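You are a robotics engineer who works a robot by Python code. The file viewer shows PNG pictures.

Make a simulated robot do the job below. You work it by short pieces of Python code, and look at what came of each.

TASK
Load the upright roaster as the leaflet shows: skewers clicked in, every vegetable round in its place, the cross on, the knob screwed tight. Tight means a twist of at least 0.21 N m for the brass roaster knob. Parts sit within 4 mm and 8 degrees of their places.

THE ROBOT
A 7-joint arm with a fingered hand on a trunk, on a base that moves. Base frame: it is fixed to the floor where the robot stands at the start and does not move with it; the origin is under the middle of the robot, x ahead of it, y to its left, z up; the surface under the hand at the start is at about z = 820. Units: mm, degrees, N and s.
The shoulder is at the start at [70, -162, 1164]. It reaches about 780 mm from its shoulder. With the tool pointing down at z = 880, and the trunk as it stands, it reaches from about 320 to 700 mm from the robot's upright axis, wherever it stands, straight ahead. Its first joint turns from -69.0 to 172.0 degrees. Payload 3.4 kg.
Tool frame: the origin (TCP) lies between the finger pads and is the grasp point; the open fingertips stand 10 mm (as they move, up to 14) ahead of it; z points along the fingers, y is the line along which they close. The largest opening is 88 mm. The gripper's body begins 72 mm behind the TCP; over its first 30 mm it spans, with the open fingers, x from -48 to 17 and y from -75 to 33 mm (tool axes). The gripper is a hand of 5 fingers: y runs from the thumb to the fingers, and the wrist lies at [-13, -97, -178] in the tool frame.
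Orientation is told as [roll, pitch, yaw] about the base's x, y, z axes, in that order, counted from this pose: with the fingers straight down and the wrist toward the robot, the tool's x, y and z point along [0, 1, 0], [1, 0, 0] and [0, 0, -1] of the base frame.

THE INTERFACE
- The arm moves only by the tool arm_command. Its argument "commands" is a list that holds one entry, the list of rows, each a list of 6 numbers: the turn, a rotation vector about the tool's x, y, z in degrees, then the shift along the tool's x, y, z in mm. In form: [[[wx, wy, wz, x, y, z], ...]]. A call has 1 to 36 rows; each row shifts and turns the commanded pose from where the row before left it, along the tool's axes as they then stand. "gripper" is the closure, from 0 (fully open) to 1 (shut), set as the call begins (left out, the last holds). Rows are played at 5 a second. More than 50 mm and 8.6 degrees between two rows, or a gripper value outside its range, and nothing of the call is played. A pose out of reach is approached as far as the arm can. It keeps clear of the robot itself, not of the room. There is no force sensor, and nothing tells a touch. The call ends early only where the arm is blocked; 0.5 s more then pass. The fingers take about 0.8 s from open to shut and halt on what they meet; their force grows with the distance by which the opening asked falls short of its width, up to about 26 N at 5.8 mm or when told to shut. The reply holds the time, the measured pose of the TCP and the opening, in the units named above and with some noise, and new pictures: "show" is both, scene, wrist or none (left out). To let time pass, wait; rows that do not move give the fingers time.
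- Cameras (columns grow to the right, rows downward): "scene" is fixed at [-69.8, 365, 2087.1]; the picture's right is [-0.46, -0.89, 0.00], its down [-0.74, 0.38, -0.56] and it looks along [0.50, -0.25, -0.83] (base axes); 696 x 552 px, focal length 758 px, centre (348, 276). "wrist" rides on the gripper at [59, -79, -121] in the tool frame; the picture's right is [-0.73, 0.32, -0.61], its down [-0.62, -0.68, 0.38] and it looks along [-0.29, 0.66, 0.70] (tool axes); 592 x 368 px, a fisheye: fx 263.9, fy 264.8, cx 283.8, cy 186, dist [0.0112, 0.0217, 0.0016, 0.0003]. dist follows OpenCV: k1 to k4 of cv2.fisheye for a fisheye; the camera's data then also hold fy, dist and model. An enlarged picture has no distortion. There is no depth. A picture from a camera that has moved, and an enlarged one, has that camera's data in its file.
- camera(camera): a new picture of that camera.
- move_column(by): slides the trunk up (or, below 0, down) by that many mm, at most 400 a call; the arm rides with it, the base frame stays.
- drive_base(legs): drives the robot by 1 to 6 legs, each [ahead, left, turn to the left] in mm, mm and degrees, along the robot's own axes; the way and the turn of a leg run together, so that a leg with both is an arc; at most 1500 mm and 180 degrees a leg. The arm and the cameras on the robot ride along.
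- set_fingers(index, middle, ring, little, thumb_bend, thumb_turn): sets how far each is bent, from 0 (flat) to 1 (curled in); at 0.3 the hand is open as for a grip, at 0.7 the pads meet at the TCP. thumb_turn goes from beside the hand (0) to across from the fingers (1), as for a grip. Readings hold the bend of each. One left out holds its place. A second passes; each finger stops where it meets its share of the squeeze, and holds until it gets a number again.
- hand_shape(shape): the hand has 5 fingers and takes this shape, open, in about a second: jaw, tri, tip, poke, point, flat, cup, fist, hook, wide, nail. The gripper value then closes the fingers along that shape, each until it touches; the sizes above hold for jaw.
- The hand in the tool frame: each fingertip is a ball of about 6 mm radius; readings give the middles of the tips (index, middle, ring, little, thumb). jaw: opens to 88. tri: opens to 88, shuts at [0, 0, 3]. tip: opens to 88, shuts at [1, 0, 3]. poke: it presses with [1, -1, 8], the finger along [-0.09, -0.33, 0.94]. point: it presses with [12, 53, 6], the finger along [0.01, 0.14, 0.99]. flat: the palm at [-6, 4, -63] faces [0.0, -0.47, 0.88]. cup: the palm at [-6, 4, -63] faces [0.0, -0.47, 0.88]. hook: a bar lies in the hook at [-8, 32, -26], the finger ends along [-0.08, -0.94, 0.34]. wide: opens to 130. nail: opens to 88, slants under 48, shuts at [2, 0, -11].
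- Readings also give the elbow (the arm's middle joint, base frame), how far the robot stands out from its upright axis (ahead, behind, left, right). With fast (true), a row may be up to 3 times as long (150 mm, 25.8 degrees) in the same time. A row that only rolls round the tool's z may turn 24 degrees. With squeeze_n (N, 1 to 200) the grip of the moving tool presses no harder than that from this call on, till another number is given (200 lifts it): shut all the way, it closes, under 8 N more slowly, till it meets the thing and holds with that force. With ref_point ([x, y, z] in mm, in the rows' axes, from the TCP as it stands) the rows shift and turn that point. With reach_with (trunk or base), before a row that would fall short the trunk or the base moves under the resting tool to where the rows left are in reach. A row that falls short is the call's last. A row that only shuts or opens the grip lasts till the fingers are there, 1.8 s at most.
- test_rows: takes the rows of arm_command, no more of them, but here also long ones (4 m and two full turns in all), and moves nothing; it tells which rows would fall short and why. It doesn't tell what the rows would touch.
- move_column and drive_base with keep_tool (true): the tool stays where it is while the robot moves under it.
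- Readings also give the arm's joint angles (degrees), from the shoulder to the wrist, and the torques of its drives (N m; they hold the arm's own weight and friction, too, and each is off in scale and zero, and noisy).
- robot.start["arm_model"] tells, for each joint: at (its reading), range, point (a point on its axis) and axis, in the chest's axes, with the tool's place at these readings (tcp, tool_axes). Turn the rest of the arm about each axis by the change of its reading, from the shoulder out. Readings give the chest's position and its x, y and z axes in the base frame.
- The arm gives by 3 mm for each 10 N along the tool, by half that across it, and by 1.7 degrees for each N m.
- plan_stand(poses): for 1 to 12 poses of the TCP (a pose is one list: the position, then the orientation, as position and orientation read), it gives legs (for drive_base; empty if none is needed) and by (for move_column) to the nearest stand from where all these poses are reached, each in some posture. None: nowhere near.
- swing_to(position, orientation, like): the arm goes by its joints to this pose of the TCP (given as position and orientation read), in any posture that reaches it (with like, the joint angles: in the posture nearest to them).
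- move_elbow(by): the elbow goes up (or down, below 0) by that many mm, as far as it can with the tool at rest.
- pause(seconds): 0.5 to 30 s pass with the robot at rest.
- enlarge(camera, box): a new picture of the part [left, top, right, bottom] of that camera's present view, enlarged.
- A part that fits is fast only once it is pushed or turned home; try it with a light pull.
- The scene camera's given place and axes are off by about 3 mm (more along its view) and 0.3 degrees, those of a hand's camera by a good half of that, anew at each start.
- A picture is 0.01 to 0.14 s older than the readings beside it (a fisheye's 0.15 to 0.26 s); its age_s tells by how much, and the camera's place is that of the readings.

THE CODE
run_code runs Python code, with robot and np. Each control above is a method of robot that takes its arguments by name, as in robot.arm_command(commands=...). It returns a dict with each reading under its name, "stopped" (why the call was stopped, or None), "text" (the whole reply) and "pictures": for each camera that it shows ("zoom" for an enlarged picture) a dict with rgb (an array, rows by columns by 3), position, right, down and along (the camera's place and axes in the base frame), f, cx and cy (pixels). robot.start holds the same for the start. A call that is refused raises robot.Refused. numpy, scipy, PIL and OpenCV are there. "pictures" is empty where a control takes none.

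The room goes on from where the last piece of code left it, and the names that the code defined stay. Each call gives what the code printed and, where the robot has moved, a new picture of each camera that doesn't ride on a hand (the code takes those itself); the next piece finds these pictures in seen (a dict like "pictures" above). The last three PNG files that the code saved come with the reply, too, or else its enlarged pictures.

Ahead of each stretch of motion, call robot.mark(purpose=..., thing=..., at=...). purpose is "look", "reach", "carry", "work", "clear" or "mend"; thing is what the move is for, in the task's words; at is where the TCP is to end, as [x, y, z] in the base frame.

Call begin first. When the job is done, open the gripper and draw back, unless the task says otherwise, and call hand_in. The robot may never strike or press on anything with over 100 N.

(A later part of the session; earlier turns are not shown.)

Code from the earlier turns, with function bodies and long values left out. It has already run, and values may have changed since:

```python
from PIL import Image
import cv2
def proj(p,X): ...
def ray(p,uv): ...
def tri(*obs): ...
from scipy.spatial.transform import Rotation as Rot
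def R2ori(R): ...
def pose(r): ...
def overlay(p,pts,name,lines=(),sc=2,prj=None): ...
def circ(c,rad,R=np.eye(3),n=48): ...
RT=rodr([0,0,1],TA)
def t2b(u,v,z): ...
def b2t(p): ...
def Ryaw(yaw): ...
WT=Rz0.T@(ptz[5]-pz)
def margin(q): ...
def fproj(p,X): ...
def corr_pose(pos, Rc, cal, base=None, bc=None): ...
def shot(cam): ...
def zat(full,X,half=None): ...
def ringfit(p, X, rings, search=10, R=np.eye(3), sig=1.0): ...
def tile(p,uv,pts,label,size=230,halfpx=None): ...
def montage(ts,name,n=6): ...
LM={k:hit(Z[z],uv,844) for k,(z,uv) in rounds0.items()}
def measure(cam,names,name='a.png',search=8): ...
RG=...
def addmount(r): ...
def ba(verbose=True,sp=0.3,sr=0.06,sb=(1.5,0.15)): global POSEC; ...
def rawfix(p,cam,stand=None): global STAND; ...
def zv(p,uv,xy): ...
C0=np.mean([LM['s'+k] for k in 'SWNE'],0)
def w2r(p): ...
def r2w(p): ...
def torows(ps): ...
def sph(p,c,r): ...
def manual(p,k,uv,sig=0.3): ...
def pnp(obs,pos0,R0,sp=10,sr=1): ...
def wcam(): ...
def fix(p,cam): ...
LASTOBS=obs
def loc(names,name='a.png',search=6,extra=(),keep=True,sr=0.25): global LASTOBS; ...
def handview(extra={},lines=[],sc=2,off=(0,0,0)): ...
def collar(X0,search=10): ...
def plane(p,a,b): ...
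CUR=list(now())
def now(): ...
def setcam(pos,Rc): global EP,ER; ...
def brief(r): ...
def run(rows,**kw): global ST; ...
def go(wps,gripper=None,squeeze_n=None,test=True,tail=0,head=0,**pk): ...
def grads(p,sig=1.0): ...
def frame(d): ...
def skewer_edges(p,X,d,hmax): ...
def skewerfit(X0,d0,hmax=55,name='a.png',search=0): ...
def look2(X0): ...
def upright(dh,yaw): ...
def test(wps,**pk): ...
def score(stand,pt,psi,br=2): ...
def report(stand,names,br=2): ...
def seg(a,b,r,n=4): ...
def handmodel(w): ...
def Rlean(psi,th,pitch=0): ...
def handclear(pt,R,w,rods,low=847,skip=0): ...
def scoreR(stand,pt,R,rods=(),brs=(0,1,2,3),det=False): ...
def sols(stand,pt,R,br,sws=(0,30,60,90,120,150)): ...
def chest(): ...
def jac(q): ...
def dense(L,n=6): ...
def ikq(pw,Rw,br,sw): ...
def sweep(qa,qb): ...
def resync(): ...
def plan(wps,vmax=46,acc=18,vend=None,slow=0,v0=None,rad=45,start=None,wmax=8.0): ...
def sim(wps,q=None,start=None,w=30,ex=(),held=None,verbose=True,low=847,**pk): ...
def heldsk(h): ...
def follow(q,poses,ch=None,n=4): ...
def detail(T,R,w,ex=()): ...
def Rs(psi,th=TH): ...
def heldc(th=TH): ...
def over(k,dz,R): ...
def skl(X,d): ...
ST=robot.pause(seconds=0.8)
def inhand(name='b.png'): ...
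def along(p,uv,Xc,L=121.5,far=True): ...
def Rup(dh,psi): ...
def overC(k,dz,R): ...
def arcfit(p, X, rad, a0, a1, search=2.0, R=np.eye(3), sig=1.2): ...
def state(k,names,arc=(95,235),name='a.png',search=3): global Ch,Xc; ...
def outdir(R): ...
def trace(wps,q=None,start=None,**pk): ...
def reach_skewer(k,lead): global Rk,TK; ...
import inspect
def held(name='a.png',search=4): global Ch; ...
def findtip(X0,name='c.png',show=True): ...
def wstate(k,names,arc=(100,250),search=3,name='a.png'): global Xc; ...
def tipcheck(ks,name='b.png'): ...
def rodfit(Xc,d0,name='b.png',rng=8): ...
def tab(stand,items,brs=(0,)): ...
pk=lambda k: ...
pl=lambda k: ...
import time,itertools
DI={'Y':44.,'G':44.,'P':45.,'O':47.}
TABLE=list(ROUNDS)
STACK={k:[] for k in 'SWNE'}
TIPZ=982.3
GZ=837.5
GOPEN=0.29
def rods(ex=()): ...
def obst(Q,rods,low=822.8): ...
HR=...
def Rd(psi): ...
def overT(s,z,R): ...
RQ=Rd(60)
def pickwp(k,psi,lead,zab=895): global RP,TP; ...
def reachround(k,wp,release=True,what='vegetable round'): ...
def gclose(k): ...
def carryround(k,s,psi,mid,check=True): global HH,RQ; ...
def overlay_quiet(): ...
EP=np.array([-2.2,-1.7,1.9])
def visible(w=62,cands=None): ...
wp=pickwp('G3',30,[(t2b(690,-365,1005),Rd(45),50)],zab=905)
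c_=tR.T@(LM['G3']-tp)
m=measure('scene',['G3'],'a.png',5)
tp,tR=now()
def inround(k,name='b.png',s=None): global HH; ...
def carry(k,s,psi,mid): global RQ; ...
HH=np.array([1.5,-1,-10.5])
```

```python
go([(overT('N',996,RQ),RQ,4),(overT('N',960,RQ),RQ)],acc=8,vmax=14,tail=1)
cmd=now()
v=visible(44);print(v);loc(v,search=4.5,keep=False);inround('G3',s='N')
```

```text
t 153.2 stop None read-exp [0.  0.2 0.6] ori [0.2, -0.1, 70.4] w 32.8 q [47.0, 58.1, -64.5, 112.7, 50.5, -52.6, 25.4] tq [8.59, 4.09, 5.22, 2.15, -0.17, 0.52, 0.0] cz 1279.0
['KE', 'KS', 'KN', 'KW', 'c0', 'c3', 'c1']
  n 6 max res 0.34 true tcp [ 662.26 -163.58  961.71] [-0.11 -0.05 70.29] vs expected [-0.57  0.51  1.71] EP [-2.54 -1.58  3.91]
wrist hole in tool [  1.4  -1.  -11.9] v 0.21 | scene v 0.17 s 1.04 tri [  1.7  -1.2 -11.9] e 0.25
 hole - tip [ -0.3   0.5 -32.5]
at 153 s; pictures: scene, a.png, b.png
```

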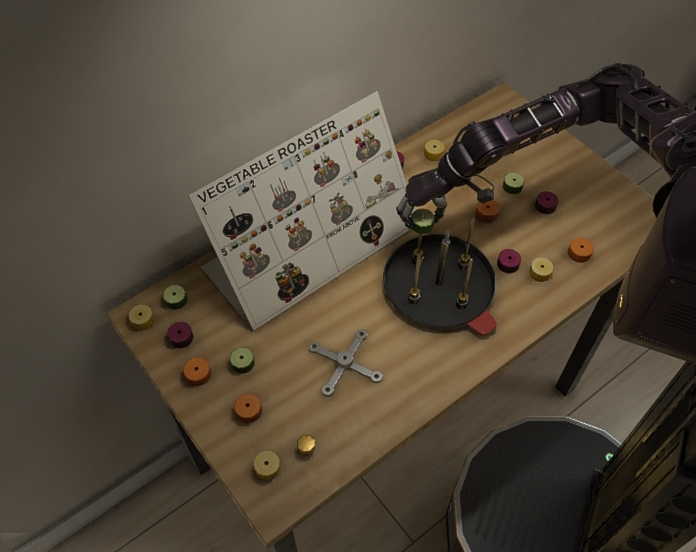

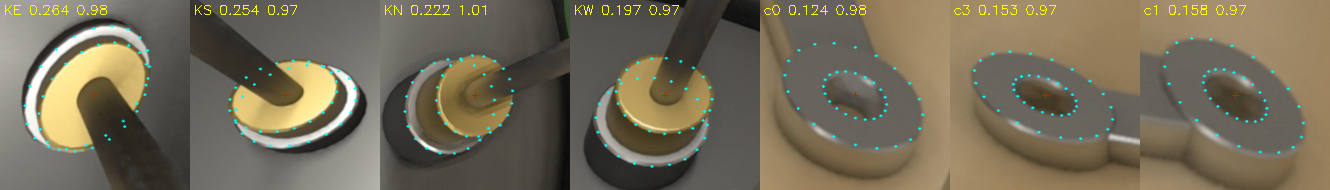

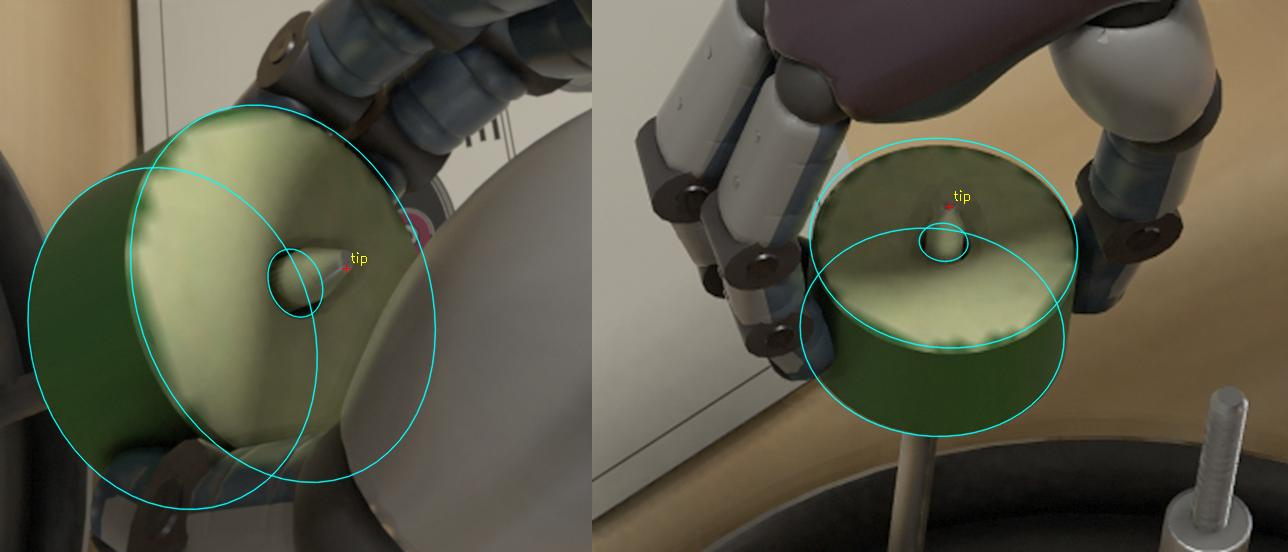

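```python
go([(overT('N',927,RQ),RQ)],acc=10,vmax=18)
tp,tR=now();p,q=handview({'tip':np.r_[LM['sN'][:2],TIPZ]},sc=1,off=(0,0,25))
def leave(): 
    tp,tR=now();return [(tp+[0,0,22]+outdir(tR)*14,tR,12),(tp+[0,0,34]+outdir(tR)*50,tR,25)]
def simcycle(k,psi,lead,s,psq,mid,zab=895):
    wp=pickwp(k,psi,lead,zab);print('reach',end=' ');qq,pp=sim(wp,w=62,vend=8,slow=5);R=Rd(psq)
    cw=[(TP+[0,0,70],RP,30)]+mid+[(overT(s,1017,R),R,12),(overT(s,1002.5,R),R)]
    print('carry',end=' ');q2,p2=sim(cw,q=qq,start=pp,w=38,ex=[k],held=HR,acc=15,vend=8,slow=4)
    print('thread',end=' ');sim([(overT(s,927 if len(STACK[s])<3 else 947,R),R)],q=q2,start=p2,w=62,ex=[k,s]);return wp
lead=leave();mid=[(t2b(600,-430,1010),Rd(80),50)]
wp=simcycle('O3',70,lead,'E',85,mid)
```

```text
t 154.5 stop None read-exp [-0.4 -0.1 -0.2] ori [0.2, 0.0, 70.8] w 32.8 q [43.5, 56.3, -65.7, 108.4, 47.8, -47.9, 24.0] tq [8.51, 4.47, 5.14, 2.24, -0.19, 0.49, -0.02] cz 1279.0
reach rows 9 qend [ 25.  75. -68.  90. 115. -20. -60.] minmargin 32 j6 maxdq 20 elbow [ 457. -701. 1192.] arm clr 118
   hand [17, 38, 43, 62, 62, 45, 16, 6, 6]
carry rows 9 qend [ 44.  76. -62. 126.  78. -46. -10.] minmargin 18 j4 maxdq 9 elbow [ 479. -691. 1221.] arm clr 171
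   hand [19, 46, 87, 86, 66, 35, 25, 27, 20]
   held [13, 40, 81, 98, 70, 36, 18, 14, 5]
thread rows 4 qend [ 37.  71. -66. 118.  71. -38. -13.] minmargin 19 j4 maxdq 3 elbow [ 479. -679. 1189.] arm clr 196
   hand [19, 14, 11, 10]
at 155 s; pictures: scene, b.png, c.png
```

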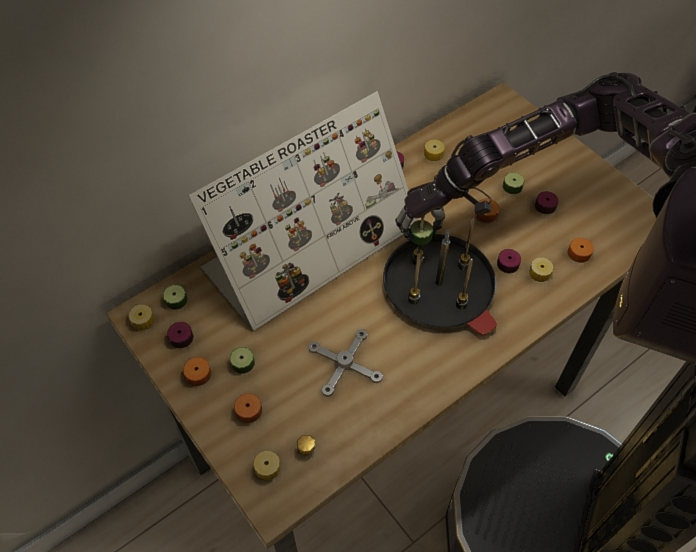

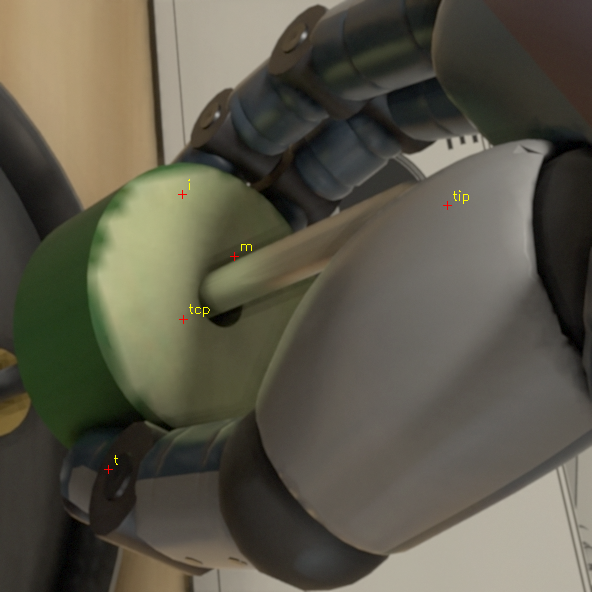

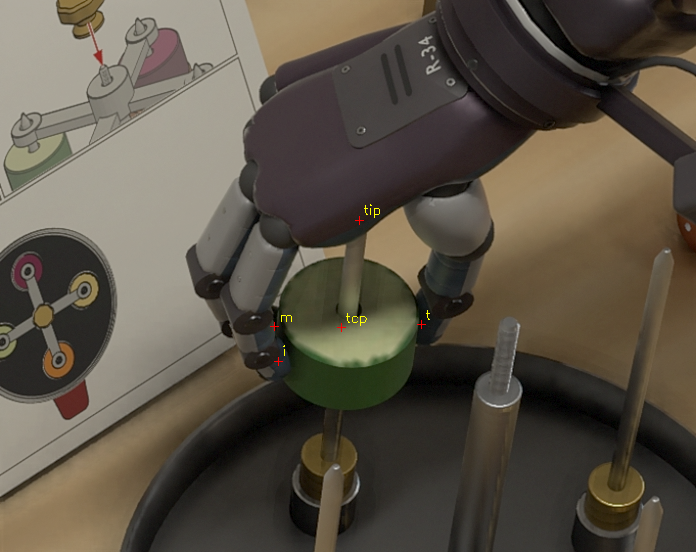

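```python
def metrics(wps,q,start,w,ex=(),held=None,**pk):
    poses=plan(wps,start=start,**pk);o=follow(q,poses,n=2);rs=rods(ex);hc=[];sc=[99];ac=[]
    for (p,R),(qq,e) in zip(poses[1:],o):
        pt=b2t(p);Rt=RT.T@R;hc.append(handclear(pt,Rt,w,rs,800,18));W=pt+Rt@WT;E=b2t(e)
        ac.append(obst(np.array([[*(E*t+W*(1-t)),45 if t<1 else 58] for t in np.linspace(0.2,1,6)]),rs).min())
        if held is not None and p[2]>880: sc.append(obst(np.c_[held[:,:3]@Rt.T+pt,held[:,3]],rs).min())
    Q=np.array([q]+[a[0] for a in o]);pe=jac(Q[-1])[0];c,Rc=chest()
    return dict(n=len(o),mar=margin(Q).min(),dq=np.abs(np.diff(Q,axis=0)).max(),tq=np.abs(np.diff(Q,axis=0)).sum(),hc=np.array(hc),sc=np.array(sc),ac=min(ac),q=Q[-1],pose=poses[-1],err=np.linalg.norm(Rc@pe+c-poses[-1][0]),q4=Q[:,3].min())
def psiof(R): return np.degrees(np.arctan2(R[1,1],R[0,1]))-10.4
def slerp(Ra,Rb,t): return Rot.from_rotvec(Rot.from_matrix(Rb@Ra.T).as_rotvec()*t).as_matrix()@Ra
def edgept(A,B,rad):
    # first point on the way from A to B that is within rad of the roaster's axis
    for t in np.linspace(0,1,101):
        X=A[:2]+(B[:2]-A[:2])*t
        if np.linalg.norm(X-C0[:2])<rad: return X,t
    return B[:2],1
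def leads(k,psi,start):
    tp,tR=start;R=Rd(psi);T=LM[k];out=[]
    o=outdir(tR);X,t=edgept(T,tp,135)
    out.append([(tp+[0,0,22]+o*14,tR,12),(tp+[0,0,34]+o*50,tR,25)])
    for z in (1003,1020):
        out.append([(np.r_[tp[:2],z],tR,22),(np.r_[X,z],slerp(tR,R,0.7*(1-t)),50)])
        out.append([(np.r_[tp[:2]+o[:2]*20,z],tR,30),(np.r_[X,z],slerp(tR,R,0.7*(1-t)),50)])
    out.append([(np.r_[tp[:2],1005],tR,25),(np.r_[T[:2],1005],R,50)])
    return out
def mids(k,s,psi,psq):
    T=LM[k];X,t=edgept(T,LM['s'+s],125);Rm=slerp(Rd(psi),Rd(psq),0.5+0.4*t);out=[]
    for z in (1012,1027): out.append([(np.r_[X,z],Rm,50)])
    out.append([(np.r_[X,1027],Rm,50),(np.r_[LM['s'+s][:2],1027],Rd(psq),25)])
    return out
def choose(k,s,psis,psqs,start=None,q=None,verbose=True):
    global HH
    start=start or now();q=np.array(ST['joint angles'] if q is None else q,float);HH=np.array([0.5,-1,-10.5]);res=[]
    for psi in psis:
        b=None
        for lead in leads(k,psi,start):
            wp=pickwp(k,psi,lead);m=metrics(wp,q,start,62,vend=8,slow=5);h=m['hc'][:-3].min()
            c=m['n']+m['tq']/60+max(0,14-h)*2+max(0,14-m['mar'])+max(0,m['dq']-18)*0.5+max(0,30-m['ac'])+max(0,5.5-m['hc'][-3:].min())*3+max(0,m['err']-3)*3+max(0,22-m['q4'])
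            if b is None or c<b[0]: b=(c,lead,m,h)
        for psq in psqs:
            R=Rd(psq)
            for mid in mids(k,s,psi,psq):
                cw=[(np.r_[LM[k][:2],GZ+70],Rd(psi),30)]+mid+([(overT(s,1017,R),R,12)] if len(mid)==1 else [])+[(overT(s,1002.5,R),R)]
                m=metrics(cw,b[2]['q'],b[2]['pose'],38,[k],HR,acc=15,vend=8,slow=4);m3=metrics([(overT(s,927 if len(STACK[s])<3 else 947,R),R)],m['q'],m['pose'],62,[k,s]);h=min(m['hc'].min(),m['sc'][:-2].min())
                c=b[0]+m['n']+m['tq']/60+max(0,12-h)*2+max(0,14-min(m['mar'],m3['mar']))+max(0,m['dq']-18)*0.5+max(0,30-min(m['ac'],m3['ac']))+max(0,10-m3['hc'].min())*2+max(0,m['err']-3)*3
                res.append((c,psi,psq,b[1],mid,'reach n%d mar%.0f dq%.0f hc%.0f/%.0f arm%.0f | carry n%d mar%.0f dq%.0f hc%.0f arm%.0f | thread mar%.0f hc%.0f'%(b[2]['n'],b[2]['mar'],b[2]['dq'],b[3],b[2]['hc'][-3:].min(),b[2]['ac'],m['n'],m['mar'],m['dq'],h,m['ac'],m3['mar'],m3['hc'].min())))
    res.sort(key=lambda r:r[0])
    if verbose:
        for r in res[:3]: print(k,s,round(r[0],1),r[1],r[2],r[5])
    return res[0][1:5]
def carry(k,s,psi,mid):
    global RQ
    tp,tR=now();TABLE.remove(k);RQ=Rd(psi)
    if len(mid)==2: mid=[mid[0],(overT(s,mid[1][0][2],RQ),RQ,25)]
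    cw=[(tp+[0,0,70],tR,30)]+mid+([(overT(s,1017,RQ),RQ,12)] if len(mid)==1 else [])+[(overT(s,1001,RQ),RQ)]
    robot.mark(purpose='carry',thing='vegetable round',at=overT(s,927 if len(STACK[s])<3 else 948,RQ).round().tolist())
    go(cw,acc=15,tail=2,vend=8,slow=4)
    v=visible(44);print(v);loc(v,search=4.5,keep=False);inround(k,s=s)
t0=time.time();STACK['N'].append('G3')
psi,psq,lead,mid=choose('O3','E',(40,50,60,70),(60,70,80,90));print(time.time()-t0)
reachround('O3',pickwp('O3',psi,lead))
p=zat(shot('scene'),np.r_[C0[:2],900],60);overlay(p,{'N1':LM['sN']+[0,0,14.76+23.8]},'b.png',[circ(LM['sN']+[0,0,14.76+23.8],22,np.eye(3),61)],sc=1)
```

```text
O3 E 24.0 50 80 reach n9 mar32 dq8 hc17/6 arm118 | carry n9 mar16 dq11 hc18 arm172 | thread mar16 hc11
O3 E 24.1 50 80 reach n9 mar32 dq8 hc17/6 arm118 | carry n9 mar16 dq10 hc20 arm172 | thread mar16 hc11
O3 E 24.2 50 80 reach n9 mar32 dq8 hc17/6 arm118 | carry n9 mar15 dq10 hc20 arm173 | thread mar16 hc11
7.035766124725342
t 155.9 stop None read-exp [-0.3 -0.2  0. ] ori [0.2, 0.0, 70.8] w 62.2 q [43.5, 56.3, -65.7, 108.5, 47.8, -47.9, 24.0] tq [8.76, 4.75, 4.99, 2.39, -0.09, 0.44, 0.0] cz 1279.0
t 158.3 stop None read-exp [ 1.7 -0.3 -1.9] ori [0.0, -0.1, 60.6] w 62.1 q [20.8, 75.9, -66.3, 97.4, 47.0, -13.1, 23.3] tq [4.7, 9.87, 4.31, 1.62, -0.06, 0.35, 0.05] cz 1278.8
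['P4', 'O3']
  n 2 max res 0.04 true tcp [ 705.67 -362.21  833.08] [-0.05  0.01 60.45] vs expected [ 1.11 -1.6  -4.42] EP [-3.13 -2.91  1.38]
round top in tool [  1.7   0.8 -13.4]
at 158 s; pictures: scene, a.png, b.png
```

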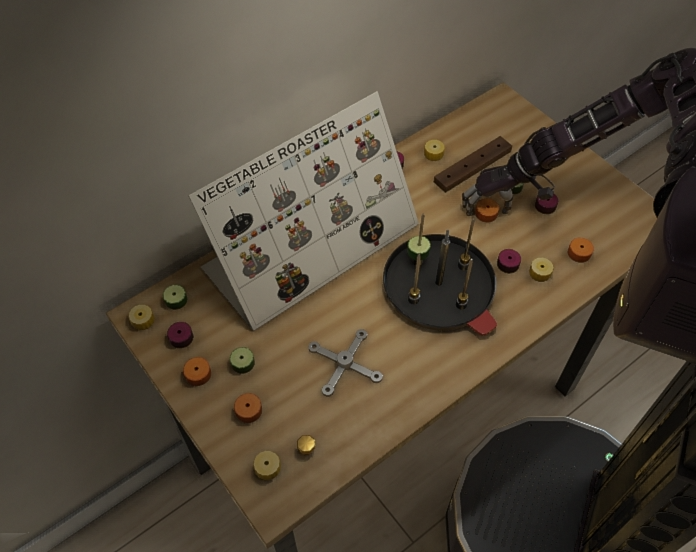

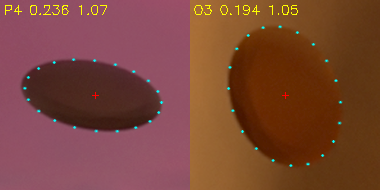

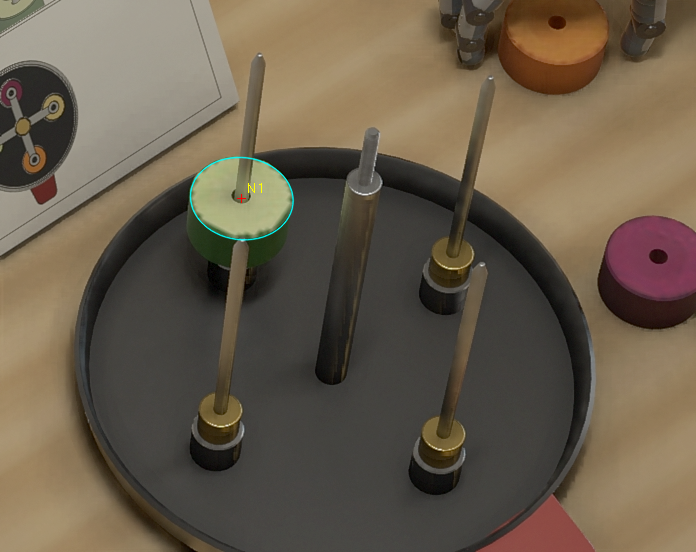

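```python
EP0=np.array([-2.2,-1.8,2.0])
def blend(w=0.6):
    global EP
    p,R=pose(ST);CUR[0]=CUR[0]*(1-w)+w*(p+EP0);EP=EP0.copy()
def grab(k):
    global HH
    tp,tR=now();c=tR.T@(LM[k]-tp);row=[0,0,0,0,0,0]
    if abs(c[0])>2.2: row[3]=float(c[0])
    if abs(c[1])>3: row[4]=float(c[1])
    if abs(c[2]+9.7)>2.6: row[5]=float(c[2]+10.2)
    run([row,[0]*6],gripper=0.7,squeeze_n=12);print(ST['fingertips'])
    tp,tR=now();HH=tR.T@(LM[k]-tp);HH[1]=-1;HH[2]-=1
    if not 29.5<ST['grip_width']<46: raise RuntimeError('width')
grab('O3');carry('O3','E',psq,mid)
```

```text
t 159.1 stop None read-exp [-0.7 -0.   0.1] ori [0.0, -0.1, 60.6] w 41.1 q [21.0, 76.4, -66.3, 98.1, 47.2, -13.4, 23.3] tq [5.24, 9.81, 4.28, 1.22, 0.02, 0.53, -0.01] cz 1278.8
[[7.5, 28.8, 3.9], [-7.1, 27.0, 4.3], [-20.5, -6.0, -48.3], [-31.3, -7.1, -52.6], [0.4, -26.0, 1.6]]
t 161.5 stop None read-exp [-0.5 -0.9  2.4] ori [0.4, -0.2, 90.5] w 38.6 q [46.2, 76.0, -63.0, 127.7, 73.1, -46.5, -0.4] tq [6.74, 5.7, 4.94, 1.57, 0.06, 0.54, 0.01] cz 1276.3
['P4', 'KE', 'Y4', 'KS', 'KW', 'c0', 'c3']
  n 5 max res 0.22 true tcp [ 608.52 -239.25 1004.3 ] [ 0.09 -0.11 90.5 ] vs expected [-1.19  1.31  3.29] EP [-3.78 -0.65  2.3 ]
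wrist hole in tool [  2.5   0.8 -11.2] v 0.23 | scene v 0.25 s 1.03 tri [  1.8   1.3 -10.8] e 0.42 used
 hole - tip [-1.3  3.6  9. ]
at 162 s; pictures: scene, a.png, b.png
```

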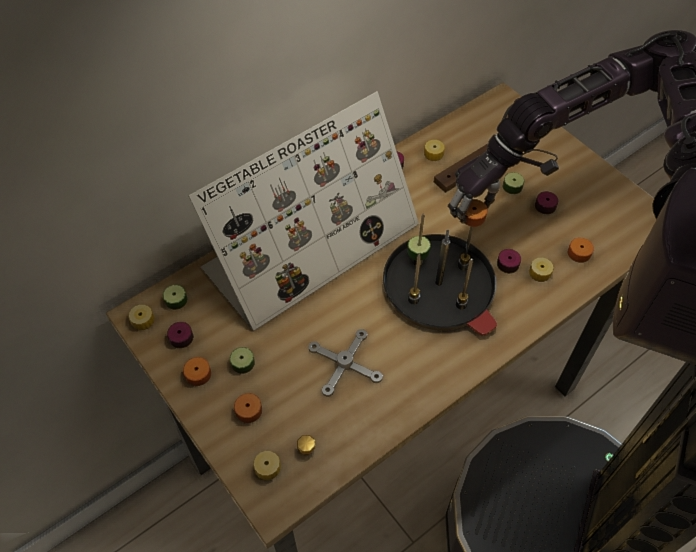

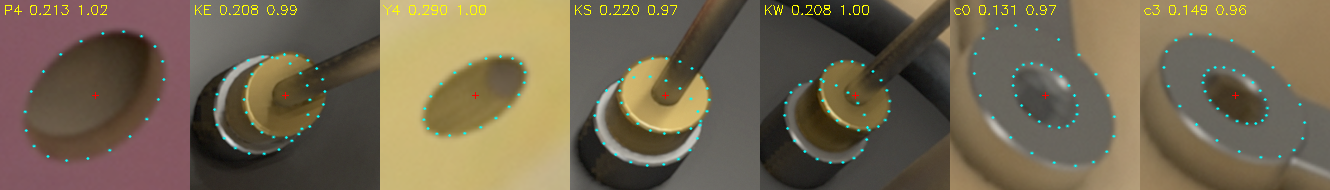

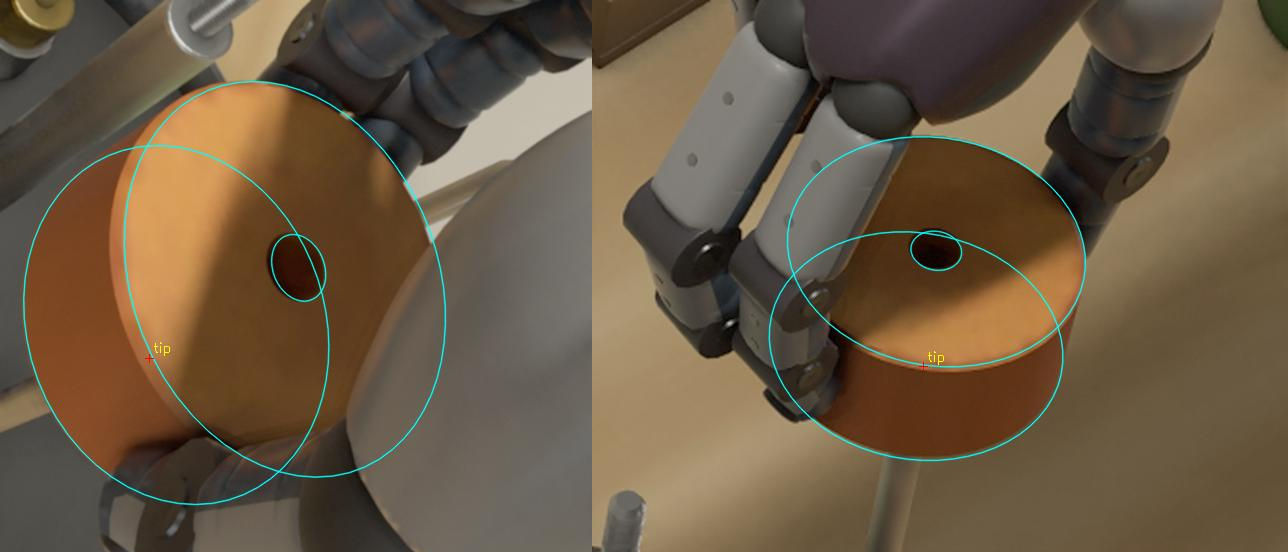

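```python
def thread(k,s,show=True):
    tp,tR=now();zt=TIPZ+23.8+HH[2];n=len(STACK[s]);ze=max(927.,860.8+23.9*(n+1)+HH[2]+1.2)
    go([(overT(s,min(tp[2],zt+4.5),RQ),RQ,2),(overT(s,ze,RQ),RQ)],acc=10,vmax=24,v0=(6.5,np.linalg.norm(overT(s,zt,RQ)-tp)+6))
    blend(0.3);STACK[s].append(k)
    if show:
        tp,tR=now();X=tp+tR@HH;F=frame(-tR[:,2]);r=DI[k[0]]/2;L=[circ(X,4,F,41),circ(X+tR[:,2]*23.8,r,F,61)];ims=[]
        for p in (zat(shot('wrist'),X,70),zat(shot('scene'),X-[0,0,10],36)): overlay(p,{},'/tmp/t.jpg',L,sc=1);ims.append(np.array(Image.open('/tmp/t.jpg'))[:552])
        Image.fromarray(np.concatenate(ims,1)).save('c.png')
thread('O3','E')
r1=choose('P4','W',(110,120,130,140,150),(105,115,125,135))
r2=choose('Y4','S',(110,120,130,140,150),(105,115,125,135))
```

```text
t 163.5 stop None read-exp [-0.4  1.2 -0.7] ori [0.0, 0.0, 90.6] w 38.9 q [37.4, 71.7, -67.4, 119.9, 63.8, -37.0, -2.5] tq [6.07, 6.59, 4.81, 2.08, -0.07, 0.36, 0.02] cz 1276.3
P4 W 30.0 120 115 reach n11 mar16 dq15 hc14/5 arm156 | carry n11 mar15 dq10 hc13 arm148 | thread mar16 hc15
P4 W 30.2 120 105 reach n11 mar16 dq15 hc14/5 arm156 | carry n11 mar18 dq12 hc13 arm149 | thread mar20 hc10
P4 W 31.0 130 115 reach n12 mar17 dq14 hc14/6 arm144 | carry n11 mar14 dq11 hc13 arm148 | thread mar16 hc15
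Y4 S 30.1 130 125 reach n11 mar13 dq14 hc16/7 arm164 | carry n10 mar13 dq10 hc19 arm159 | thread mar17 hc16
Y4 S 30.8 140 125 reach n13 mar14 dq12 hc14/7 arm162 | carry n10 mar14 dq11 hc19 arm159 | thread mar17 hc16
Y4 S 31.2 130 125 reach n11 mar13 dq14 hc16/7 arm164 | carry n10 mar12 dq10 hc20 arm159 | thread mar17 hc16
at 163 s; pictures: scene, c.png
```

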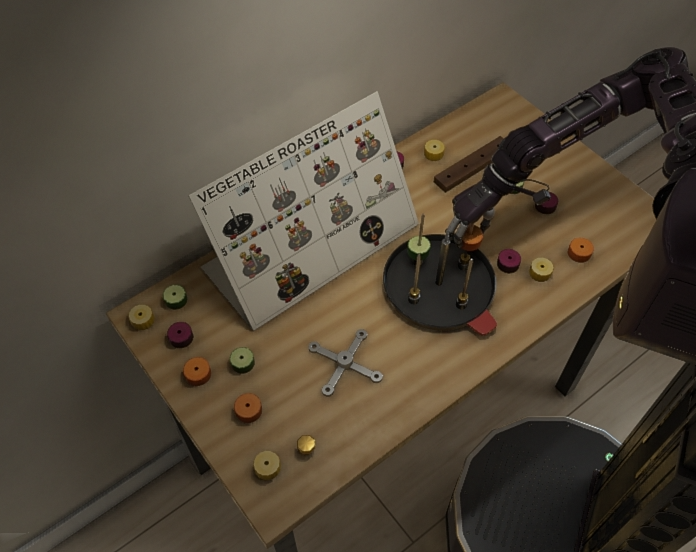

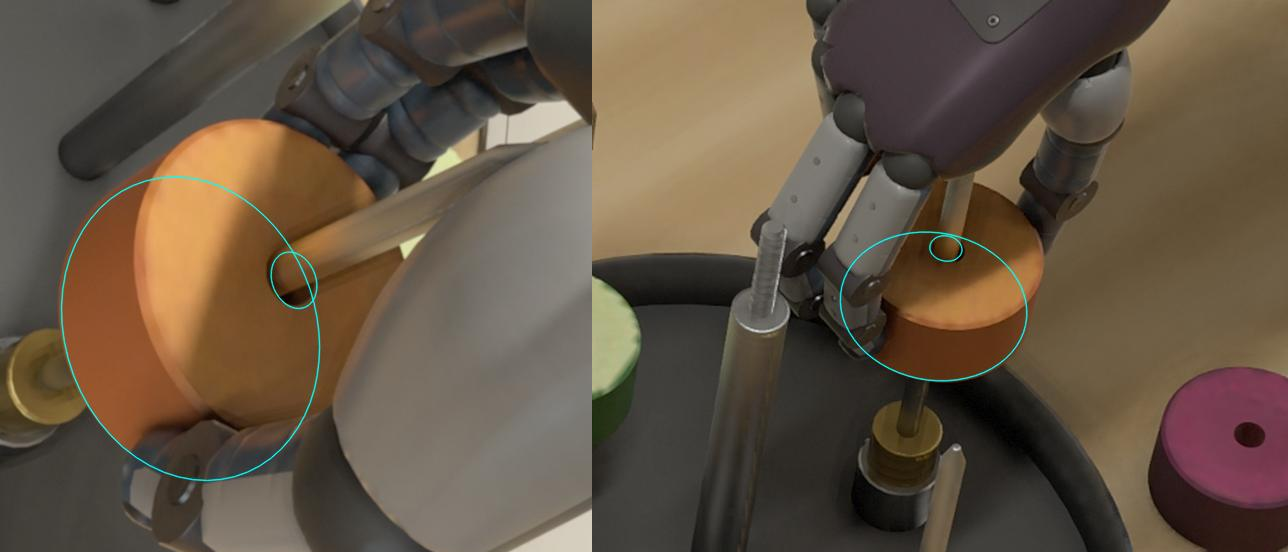

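```python
def stackview(name='c.png'):
    p=zat(shot('scene'),np.r_[C0[:2],905],52);L=[]
    for s in 'SWNE':
        if STACK[s]: L.append(circ(LM['s'+s]+[0,0,14.76+23.9*len(STACK[s])],DI[STACK[s][-1][0]]/2,np.eye(3),61))
    overlay(p,{},name,L,sc=1)
def cycle(k,s,r):
    psi,psq,lead,mid=r
    reachround(k,pickwp(k,psi,lead));stackview()
    tp,tR=now();c=tR.T@(LM[k]-tp)
    if np.abs(c-[0,0,-9.5]).max()>5: raise RuntimeError('off')
    grab(k);carry(k,s,psq,mid)
cycle('Y4','S',r2)
```

```text
t 164.8 stop None read-exp [ 1.2  0.  -0.4] ori [0.0, 0.0, 90.5] w 64.2 q [37.5, 71.8, -67.4, 119.9, 63.8, -37.0, -2.5] tq [6.28, 6.36, 4.63, 2.35, 0.06, 0.46, 0.01] cz 1276.3
t 168.0 stop None read-exp [ 1.4 -0.9 -1. ] ori [0.0, -0.1, 140.4] w 63.7 q [24.4, 76.4, -75.4, 110.9, 103.5, -39.4, -91.3] tq [4.55, 8.06, 3.38, 2.07, 0.39, -0.11, -0.05] cz 1276.3
['O4', 'Y4']
  n 1 max res 0.01 true tcp [ 526.97 -374.82  837.33] [  0.     0.02 140.4 ] vs expected [ 1.45 -1.8  -0.17] EP [-2.13 -2.72  2.83]
round top in tool [-0.5  2.3 -9.5]
t 169.6 stop None read-exp [ 0.1  0.2 -0.1] ori [0.0, -0.1, 140.4] w 37.1 q [24.4, 76.4, -75.4, 110.8, 103.5, -39.4, -91.3] tq [4.13, 8.46, 3.24, 2.38, 0.33, -0.03, -0.01] cz 1276.3
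[[7.0, 23.4, 3.1], [-8.5, 24.3, 4.5], [-21.1, -6.3, -50.7], [-29.8, -6.8, -56.3], [0.9, -27.2, 2.3]]
t 172.1 stop None read-exp [1.1 1.5 0.5] ori [0.2, 0.0, 135.6] w 36.9 q [53.0, 56.8, -65.9, 121.2, 92.6, -64.0, -40.7] tq [8.18, 3.99, 4.99, 2.3, 0.25, 0.45, 0.0] cz 1276.8
['KS', 'P4']
  n 2 max res 0.11 true tcp [ 530.27 -186.77 1000.8 ] [ -0.05   0.01 135.64] vs expected [ 0.29  1.47 -0.2 ] EP [-2.93 -2.77  2.1 ]
wrist hole in tool [  0.1  -0.1 -10.5] v 0.21 | scene v 0.10 s 1.00 tri [ -0.7  -0.2 -10.6] e 0.77
 hole - tip [-0.7  1.8  5.2]
at 172 s; pictures: scene, c.png, a.png, b.png
```

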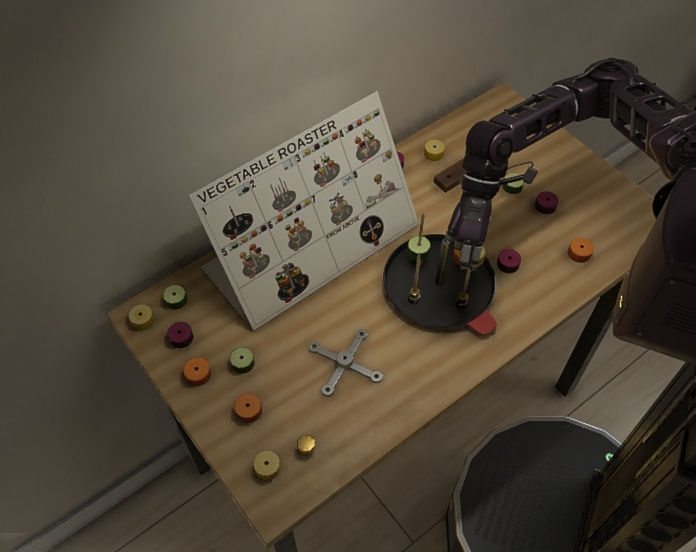

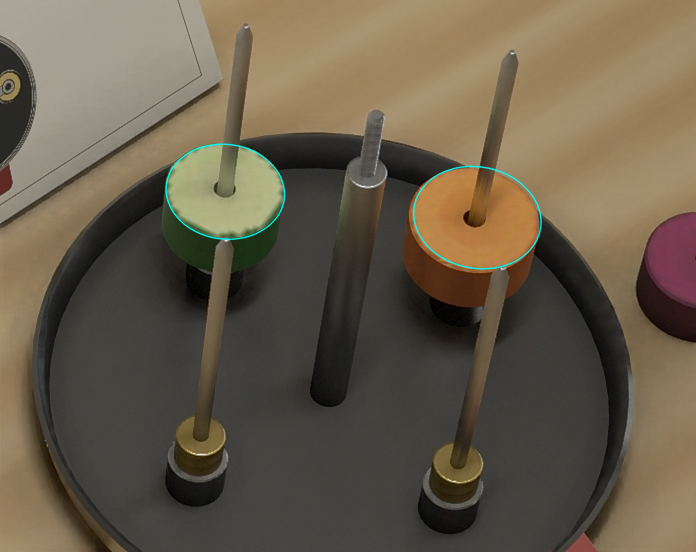

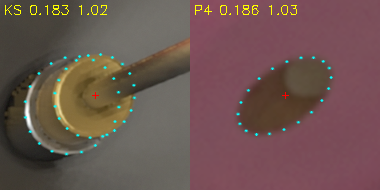

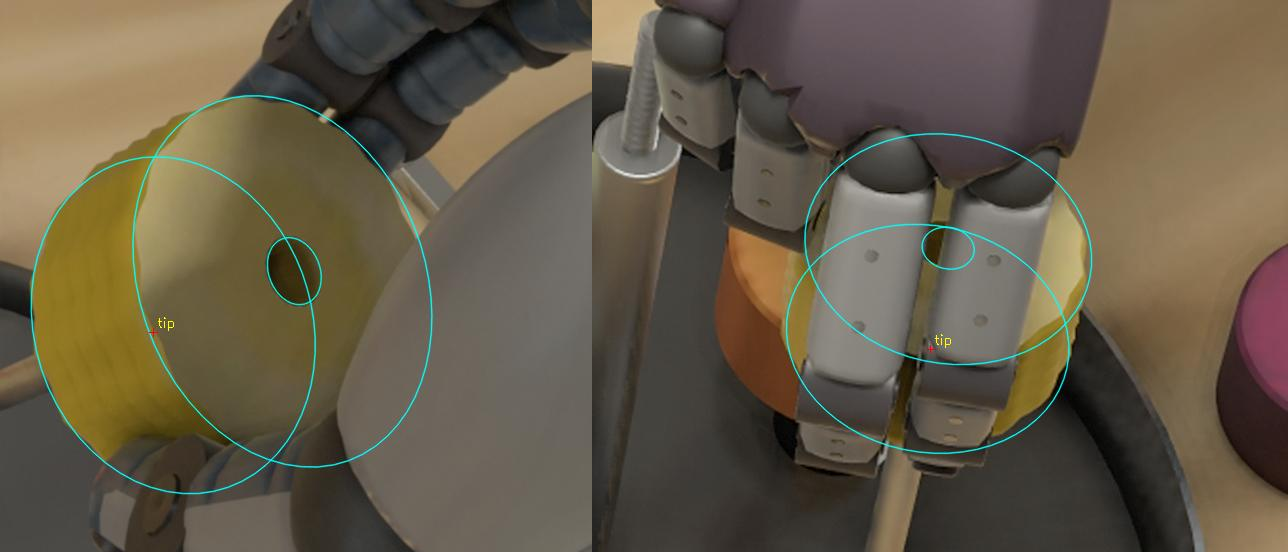

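```python
thread('Y4','S')
r=choose('P4','W',(115,125,135,145),(105,115,125))
```

```text
t 173.9 stop None read-exp [-0. -1. -2.] ori [0.1, -0.1, 135.1] w 36.8 q [44.6, 54.5, -69.2, 113.9, 86.9, -57.0, -48.2] tq [7.92, 4.22, 4.44, 2.89, 0.19, 0.28, 0.02] cz 1278.5
P4 W 29.3 135 115 reach n11 mar16 dq11 hc15/6 arm106 | carry n11 mar14 dq11 hc13 arm144 | thread mar16 hc15
P4 W 29.5 125 115 reach n11 mar16 dq9 hc15/6 arm106 | carry n11 mar14 dq10 hc13 arm148 | thread mar16 hc15
P4 W 29.5 135 105 reach n11 mar16 dq11 hc15/6 arm106 | carry n11 mar18 dq14 hc13 arm144 | thread mar20 hc10
at 174 s; pictures: scene, c.png
```

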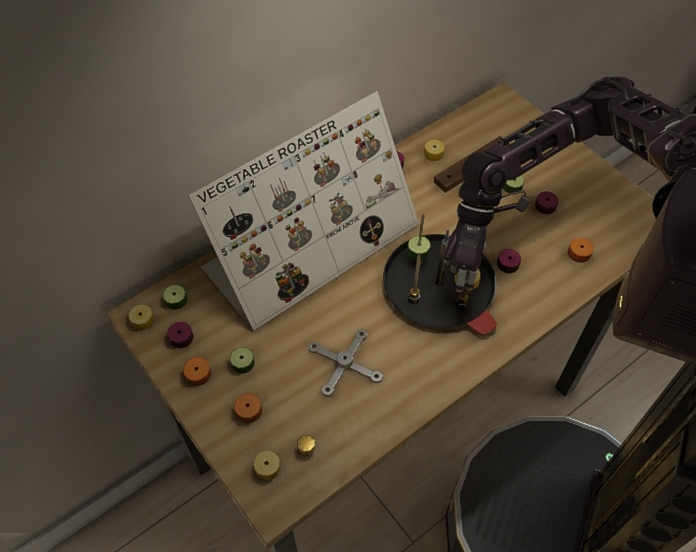

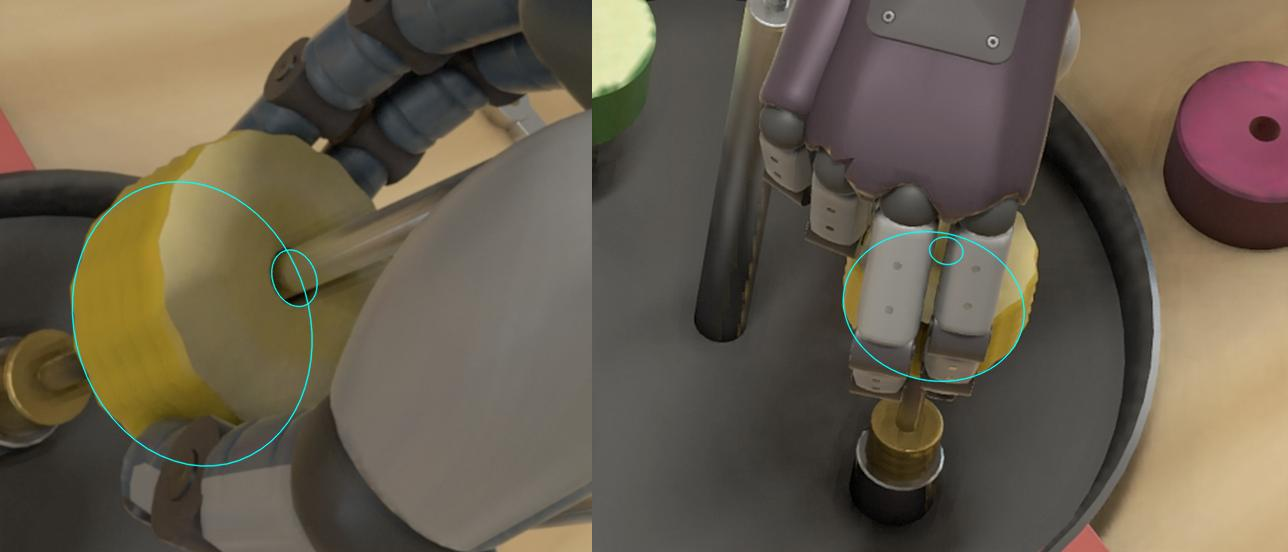

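```python
_ringfit=ringfit
def tipfit(p,X,search):
    X=np.array(X);gx,gy=grads(p,1.0);n=np.cross([0,0,1.],X-p['position']);n/=np.linalg.norm(n);U=[];N=[];W=[]
    for sg in (1,-1):
        for (s0,r0),(s1,r1),m,w in (((-22,3),(-8.5,3),14,0.6),((-7.5,2.9),(-0.4,1.0),22,1.)):
            t=np.linspace(0,1,m)[:,None];uv=proj(p,X+(s0+(s1-s0)*t)*np.array([0,0,1.])+sg*n*(r0+(r1-r0)*t));d=uv[-1]-uv[0];d/=np.linalg.norm(d)
            U.append(uv);N.append(np.tile([d[1],-d[0]],(m,1)));W.append(np.full(m,w))
    U=np.concatenate(U);N=np.concatenate(N);W=np.concatenate(W);c0=proj(p,X);ppm=p['f']/((X-p['position'])@p['along'])
    def sc(sh):
        uv=(U[None]+sh[:,None]).astype(np.float32);g=cv2.remap(gx,uv[...,0],uv[...,1],1)*N[None,:,0,None]+cv2.remap(gy,uv[...,0],uv[...,1],1)*N[None,:,1,None]
        return (np.linalg.norm(g,axis=-1)**0.6*W).sum(1)/W.sum()
    s=search*ppm;g=np.arange(-s,s+.1,max(1,s/60));sh=np.stack(np.meshgrid(g,g),-1).reshape(-1,2);b=sh[np.argmax(sc(sh))]
    g=np.arange(-2.5,2.6,0.2);sh=b+np.stack(np.meshgrid(g,g),-1).reshape(-1,2);v=sc(sh);b=sh[np.argmax(v)]
    return c0+b,v.max()*1.25,1.,np.repeat(U+b,2,0)
def ringfit(p,X,rings,search=10,R=np.eye(3),sig=1.0):
    return tipfit(p,X,search) if rings=='tip' else _ringfit(p,X,rings,search,R,sig)
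RG['T']='tip';RG['Q']=[(6.9,0,1)]
for s in 'SWNE': LM['T'+s]=np.r_[LM['s'+s][:2],TIPZ]
LM['Q']=np.r_[C0[:2],965.5]
psi,psq,lead,mid=r
reachround('P4',pickwp('P4',psi,lead));stackview()
m=measure('scene',['TS','TW','TN','TE','Q'],'b.png',3);print({k:o['d'].round(2).tolist() for k,o in m.items()})
tp,tR=now();c=tR.T@(LM['P4']-tp);assert np.abs(c-[0,0,-9.5]).max()<5
grab('P4');carry('P4','W',psq,mid)
fw=shot('wrist');print({k:fproj(fw,LM[k]).round().tolist() for k in ('TS','TN','TE','Q')})
vv=visible(44,['TS','TN','TE','Q']);m=measure('wrist',vv,'c.png',3);print({k:o['d'].round(2).tolist() for k,o in m.items()})
```

```text
t 175.3 stop None read-exp [ 0.6 -0.2 -1. ] ori [0.0, -0.1, 135.1] w 62.9 q [44.6, 54.5, -69.2, 114.0, 86.9, -57.1, -48.1] tq [8.18, 3.76, 4.54, 2.55, 0.32, 0.28, 0.0] cz 1278.5
t 177.9 stop None read-exp [-1.1 -0.5 -0.8] ori [0.2, -0.2, 145.5] w 63.0 q [30.8, 66.8, -70.6, 99.2, 104.7, -53.5, -94.2] tq [5.69, 7.44, 3.77, 2.47, 0.32, 0.03, 0.05] cz 1278.9
['P4']
Traceback (most recent call last):
  File "code120", line 11, in reachround
    v=visible();print(v);loc(v,search=6,keep=False)
                         ~~~^^^^^^^^^^^^^^^^^^^^^^^
  File "code24", line 10, in loc
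    pos,Rc,e,x=pnp(obs,*c0,sp=4,sr=sr);n=np.linalg.norm(e,axis=1);i=np.argmax(n)
               ~~~^^^^^^^^^^^^^^^^^^^^
  File "code22", line 11, in pnp
    s=least_squares(f,np.zeros(6),loss='soft_l1',f_scale=2);return (*corr_pose(pos0,R0,s.x),s.fun[:-6].reshape(-1,2)*0.2,s.x)
  File "code22", line 9, in f
    pos,R=corr_pose(pos0,R0,x);v=(X-pos)@R.T
                                  ~^~~~
ValueError: operands could not be broadcast together with shapes (0,) (3,)
at 178 s; pictures: scene, a.png
```

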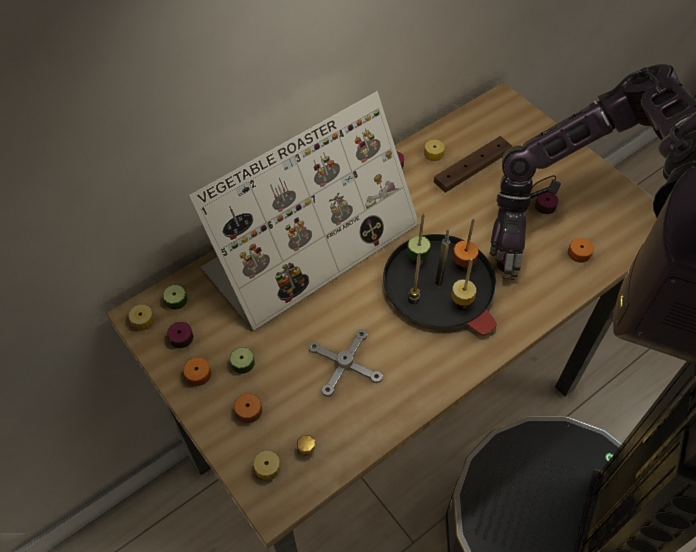

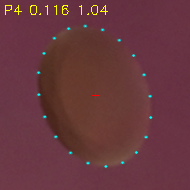

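```python
def loc(names,name='a.png',search=6,extra=(),keep=False,sr=0.25,thr=0.11):
    global LASTOBS
    m=measure('wrist',names,name,search) if names else {};obs=[o for o in m.values() if o['v']>thr]+list(extra)
    if not obs: print('  no landmark');return
    c0=wcam()
    for it in range(4):
        pos,Rc,e,x=pnp(obs,*c0,sp=3,sr=sr);n=np.linalg.norm(e,axis=1);i=np.argmax(n)
        if n[i]>0.6 and len(obs)>2: print('  drop',obs[i]['lm'],round(n[i],2));obs.pop(i)
        else: break
    print('  n',len(obs),'max res %.2f'%n.max(),end=' ');setcam(pos,Rc);LASTOBS=obs
blend(0.5);loc(['P4'],thr=0.08);tp,tR=now();c=tR.T@(LM['P4']-tp);print(c);assert np.abs(c-[0,0,-9.5]).max()<5
m=measure('scene',['TS','TW','TN','TE','Q'],'c.png',3);print({k:o['d'].round(2).tolist() for k,o in m.items()})
grab('P4');carry('P4','W',psq,mid)
fw=shot('wrist');print({k:fproj(fw,LM[k]).round().tolist() for k in ('TS','TN','TE','Q')})
vv=visible(44,['TS','TN','TE','Q']);m=measure('wrist',vv,'c.png',3);print({k:o['d'].round(2).tolist() for k,o in m.items()})
```

```text
n 1 max res 0.01 true tcp [ 572.22 -326.79  837.87] [ -0.01  -0.02 145.4 ] vs expected [-0.21  0.87  0.77] EP [-1.88 -0.69  3.17]
[ 0.1 -1.  -8.8]
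{'TS': [1.3, -0.99, 0.0], 'TW': [1.47, -0.8, 0.0], 'TN': [0.98, -0.65, 0.0], 'TE': [1.09, -0.75, 0.0], 'Q': [0.65, -0.42, 0.0]}
t 179.5 stop None read-exp [-0.4  0.1  0.3] ori [0.2, -0.2, 145.5] w 36.6 q [30.8, 66.8, -70.6, 99.4, 104.7, -53.5, -94.0] tq [5.95, 7.34, 3.95, 1.96, 0.41, -0.07, -0.01] cz 1278.8
[[7.2, 23.3, 3.4], [-7.4, 23.8, 3.2], [-21.0, -5.6, -50.9], [-30.0, -7.0, -55.6], [0.2, -27.8, 2.4]]
t 183.0 stop None read-exp [ 0.1  1.2 -1.2] ori [0.5, -0.1, 125.5] w 35.9 q [57.8, 45.3, -65.5, 103.3, 90.4, -64.9, -37.1] tq [10.87, 2.89, 5.27, 2.33, 0.23, 0.41, 0.05] cz 1277.3
['KW', 'c3', 'c2']
  n 3 max res 0.10 true tcp [ 583.37 -111.18  999.28] [  0.04   0.15 125.44] vs expected [-0.   -0.39 -1.72] EP [-1.93 -2.28  2.68]
wrist hole in tool [-1.4 -0.  -9.8] v 0.21 | scene v 0.12 s 0.96 tri [  1.4  -3.4 -14.7] e 0.06
 hole - tip [0.6 1.2 3. ]
{'TS': [106.0, 196.0], 'TN': [245.0, 402.0], 'TE': [58.0, 387.0], 'Q': [164.0, 309.0]}
{'TS': [-2.21, 0.12, 0.0], 'Q': [-1.13, -0.03, 0.0]}
at 183 s; pictures: scene, a.png, b.png, c.png
```

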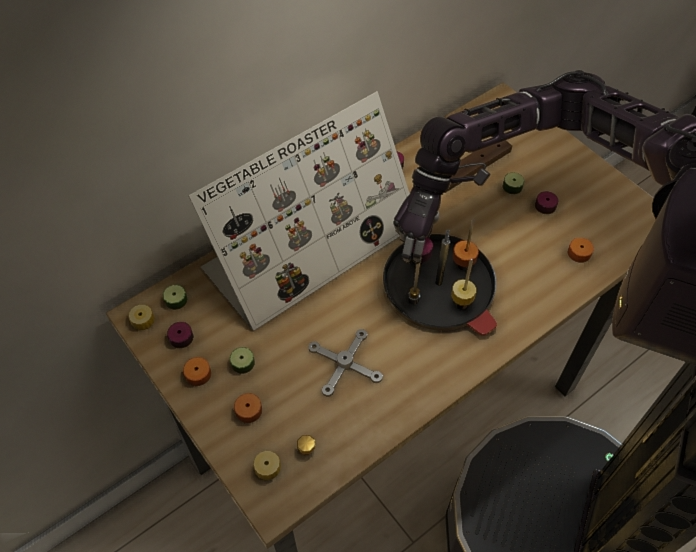

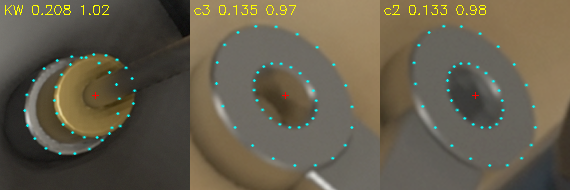

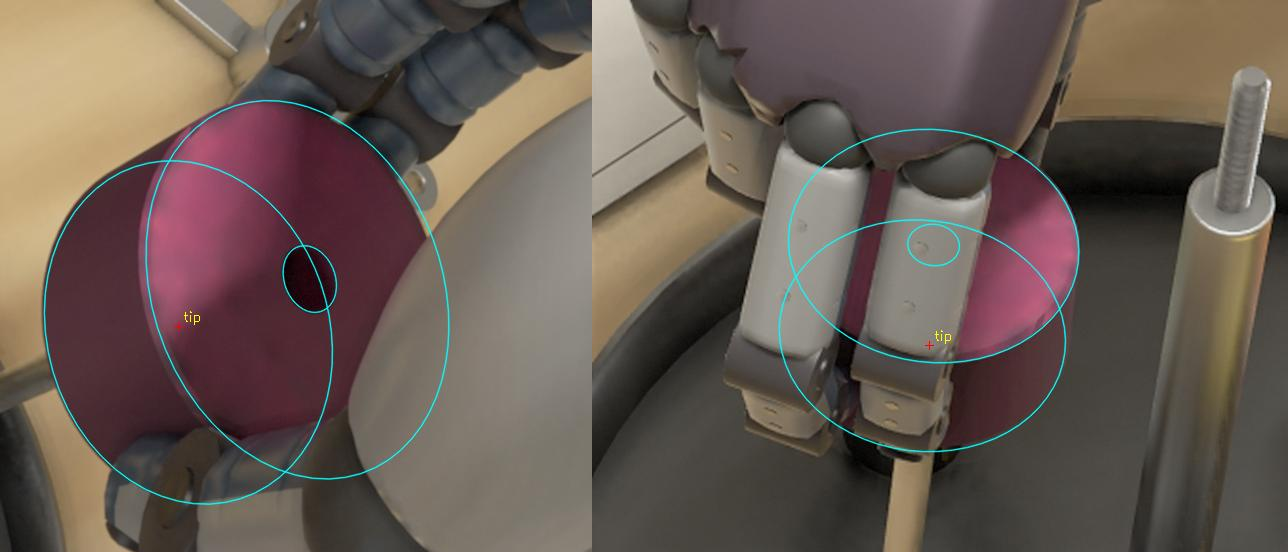

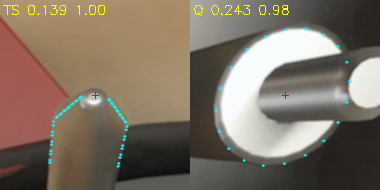

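```python
for s in 'SWNE': LM['T'+s]=np.r_[LM['s'+s][:2],TIPZ+2.15]
LM['Q'][2]=966.7
src=inspect.getsource(visible).replace("+[c for c in ('c0','c1','c2','c3') if c in LM]","+[c for c in ('c0','c1','c2','c3') if c in LM]+['T'+s for s in 'SWNE']+['Q']").replace("np.arange(10,L-30,4)])","np.arange(5,max(10,L-30),4)])")
exec(src)
exec(inspect.getsource(carry).replace('overT(s,1001,RQ)','overT(s,1003,RQ)')) 
thread('P4','W')
r1=choose('P3','S',(60,75,90,105,120),(110,120,130))
r2=choose('O4','W',(45,60,75,135,150,165),(105,115,125))
```

```text
t 184.7 stop None read-exp [ 1.1 -1.7  1.9] ori [0.5, -0.2, 125.5] w 35.0 q [50.4, 43.2, -67.4, 97.0, 87.0, -58.7, -44.3] tq [9.74, 3.59, 4.43, 2.5, 0.2, -0.07, 0.04] cz 1277.3
P3 S 38.6 120 120 reach n15 mar14 dq12 hc14/6 arm100 | carry n12 mar17 dq13 hc19 arm160 | thread mar17 hc16
P3 S 39.0 120 110 reach n15 mar14 dq12 hc14/6 arm100 | carry n12 mar15 dq15 hc19 arm164 | thread mar17 hc17
P3 S 39.5 105 120 reach n15 mar14 dq12 hc14/7 arm100 | carry n12 mar15 dq12 hc19 arm159 | thread mar17 hc16
O4 W 40.5 150 105 reach n14 mar15 dq13 hc13/6 arm100 | carry n14 mar15 dq15 hc14 arm147 | thread mar18 hc10
O4 W 40.6 135 105 reach n14 mar15 dq13 hc14/5 arm100 | carry n14 mar13 dq14 hc14 arm146 | thread mar17 hc10
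O4 W 41.1 165 105 reach n14 mar14 dq13 hc12/6 arm100 | carry n14 mar16 dq15 hc14 arm148 | thread mar18 hc10
at 185 s; pictures: scene, c.png
```

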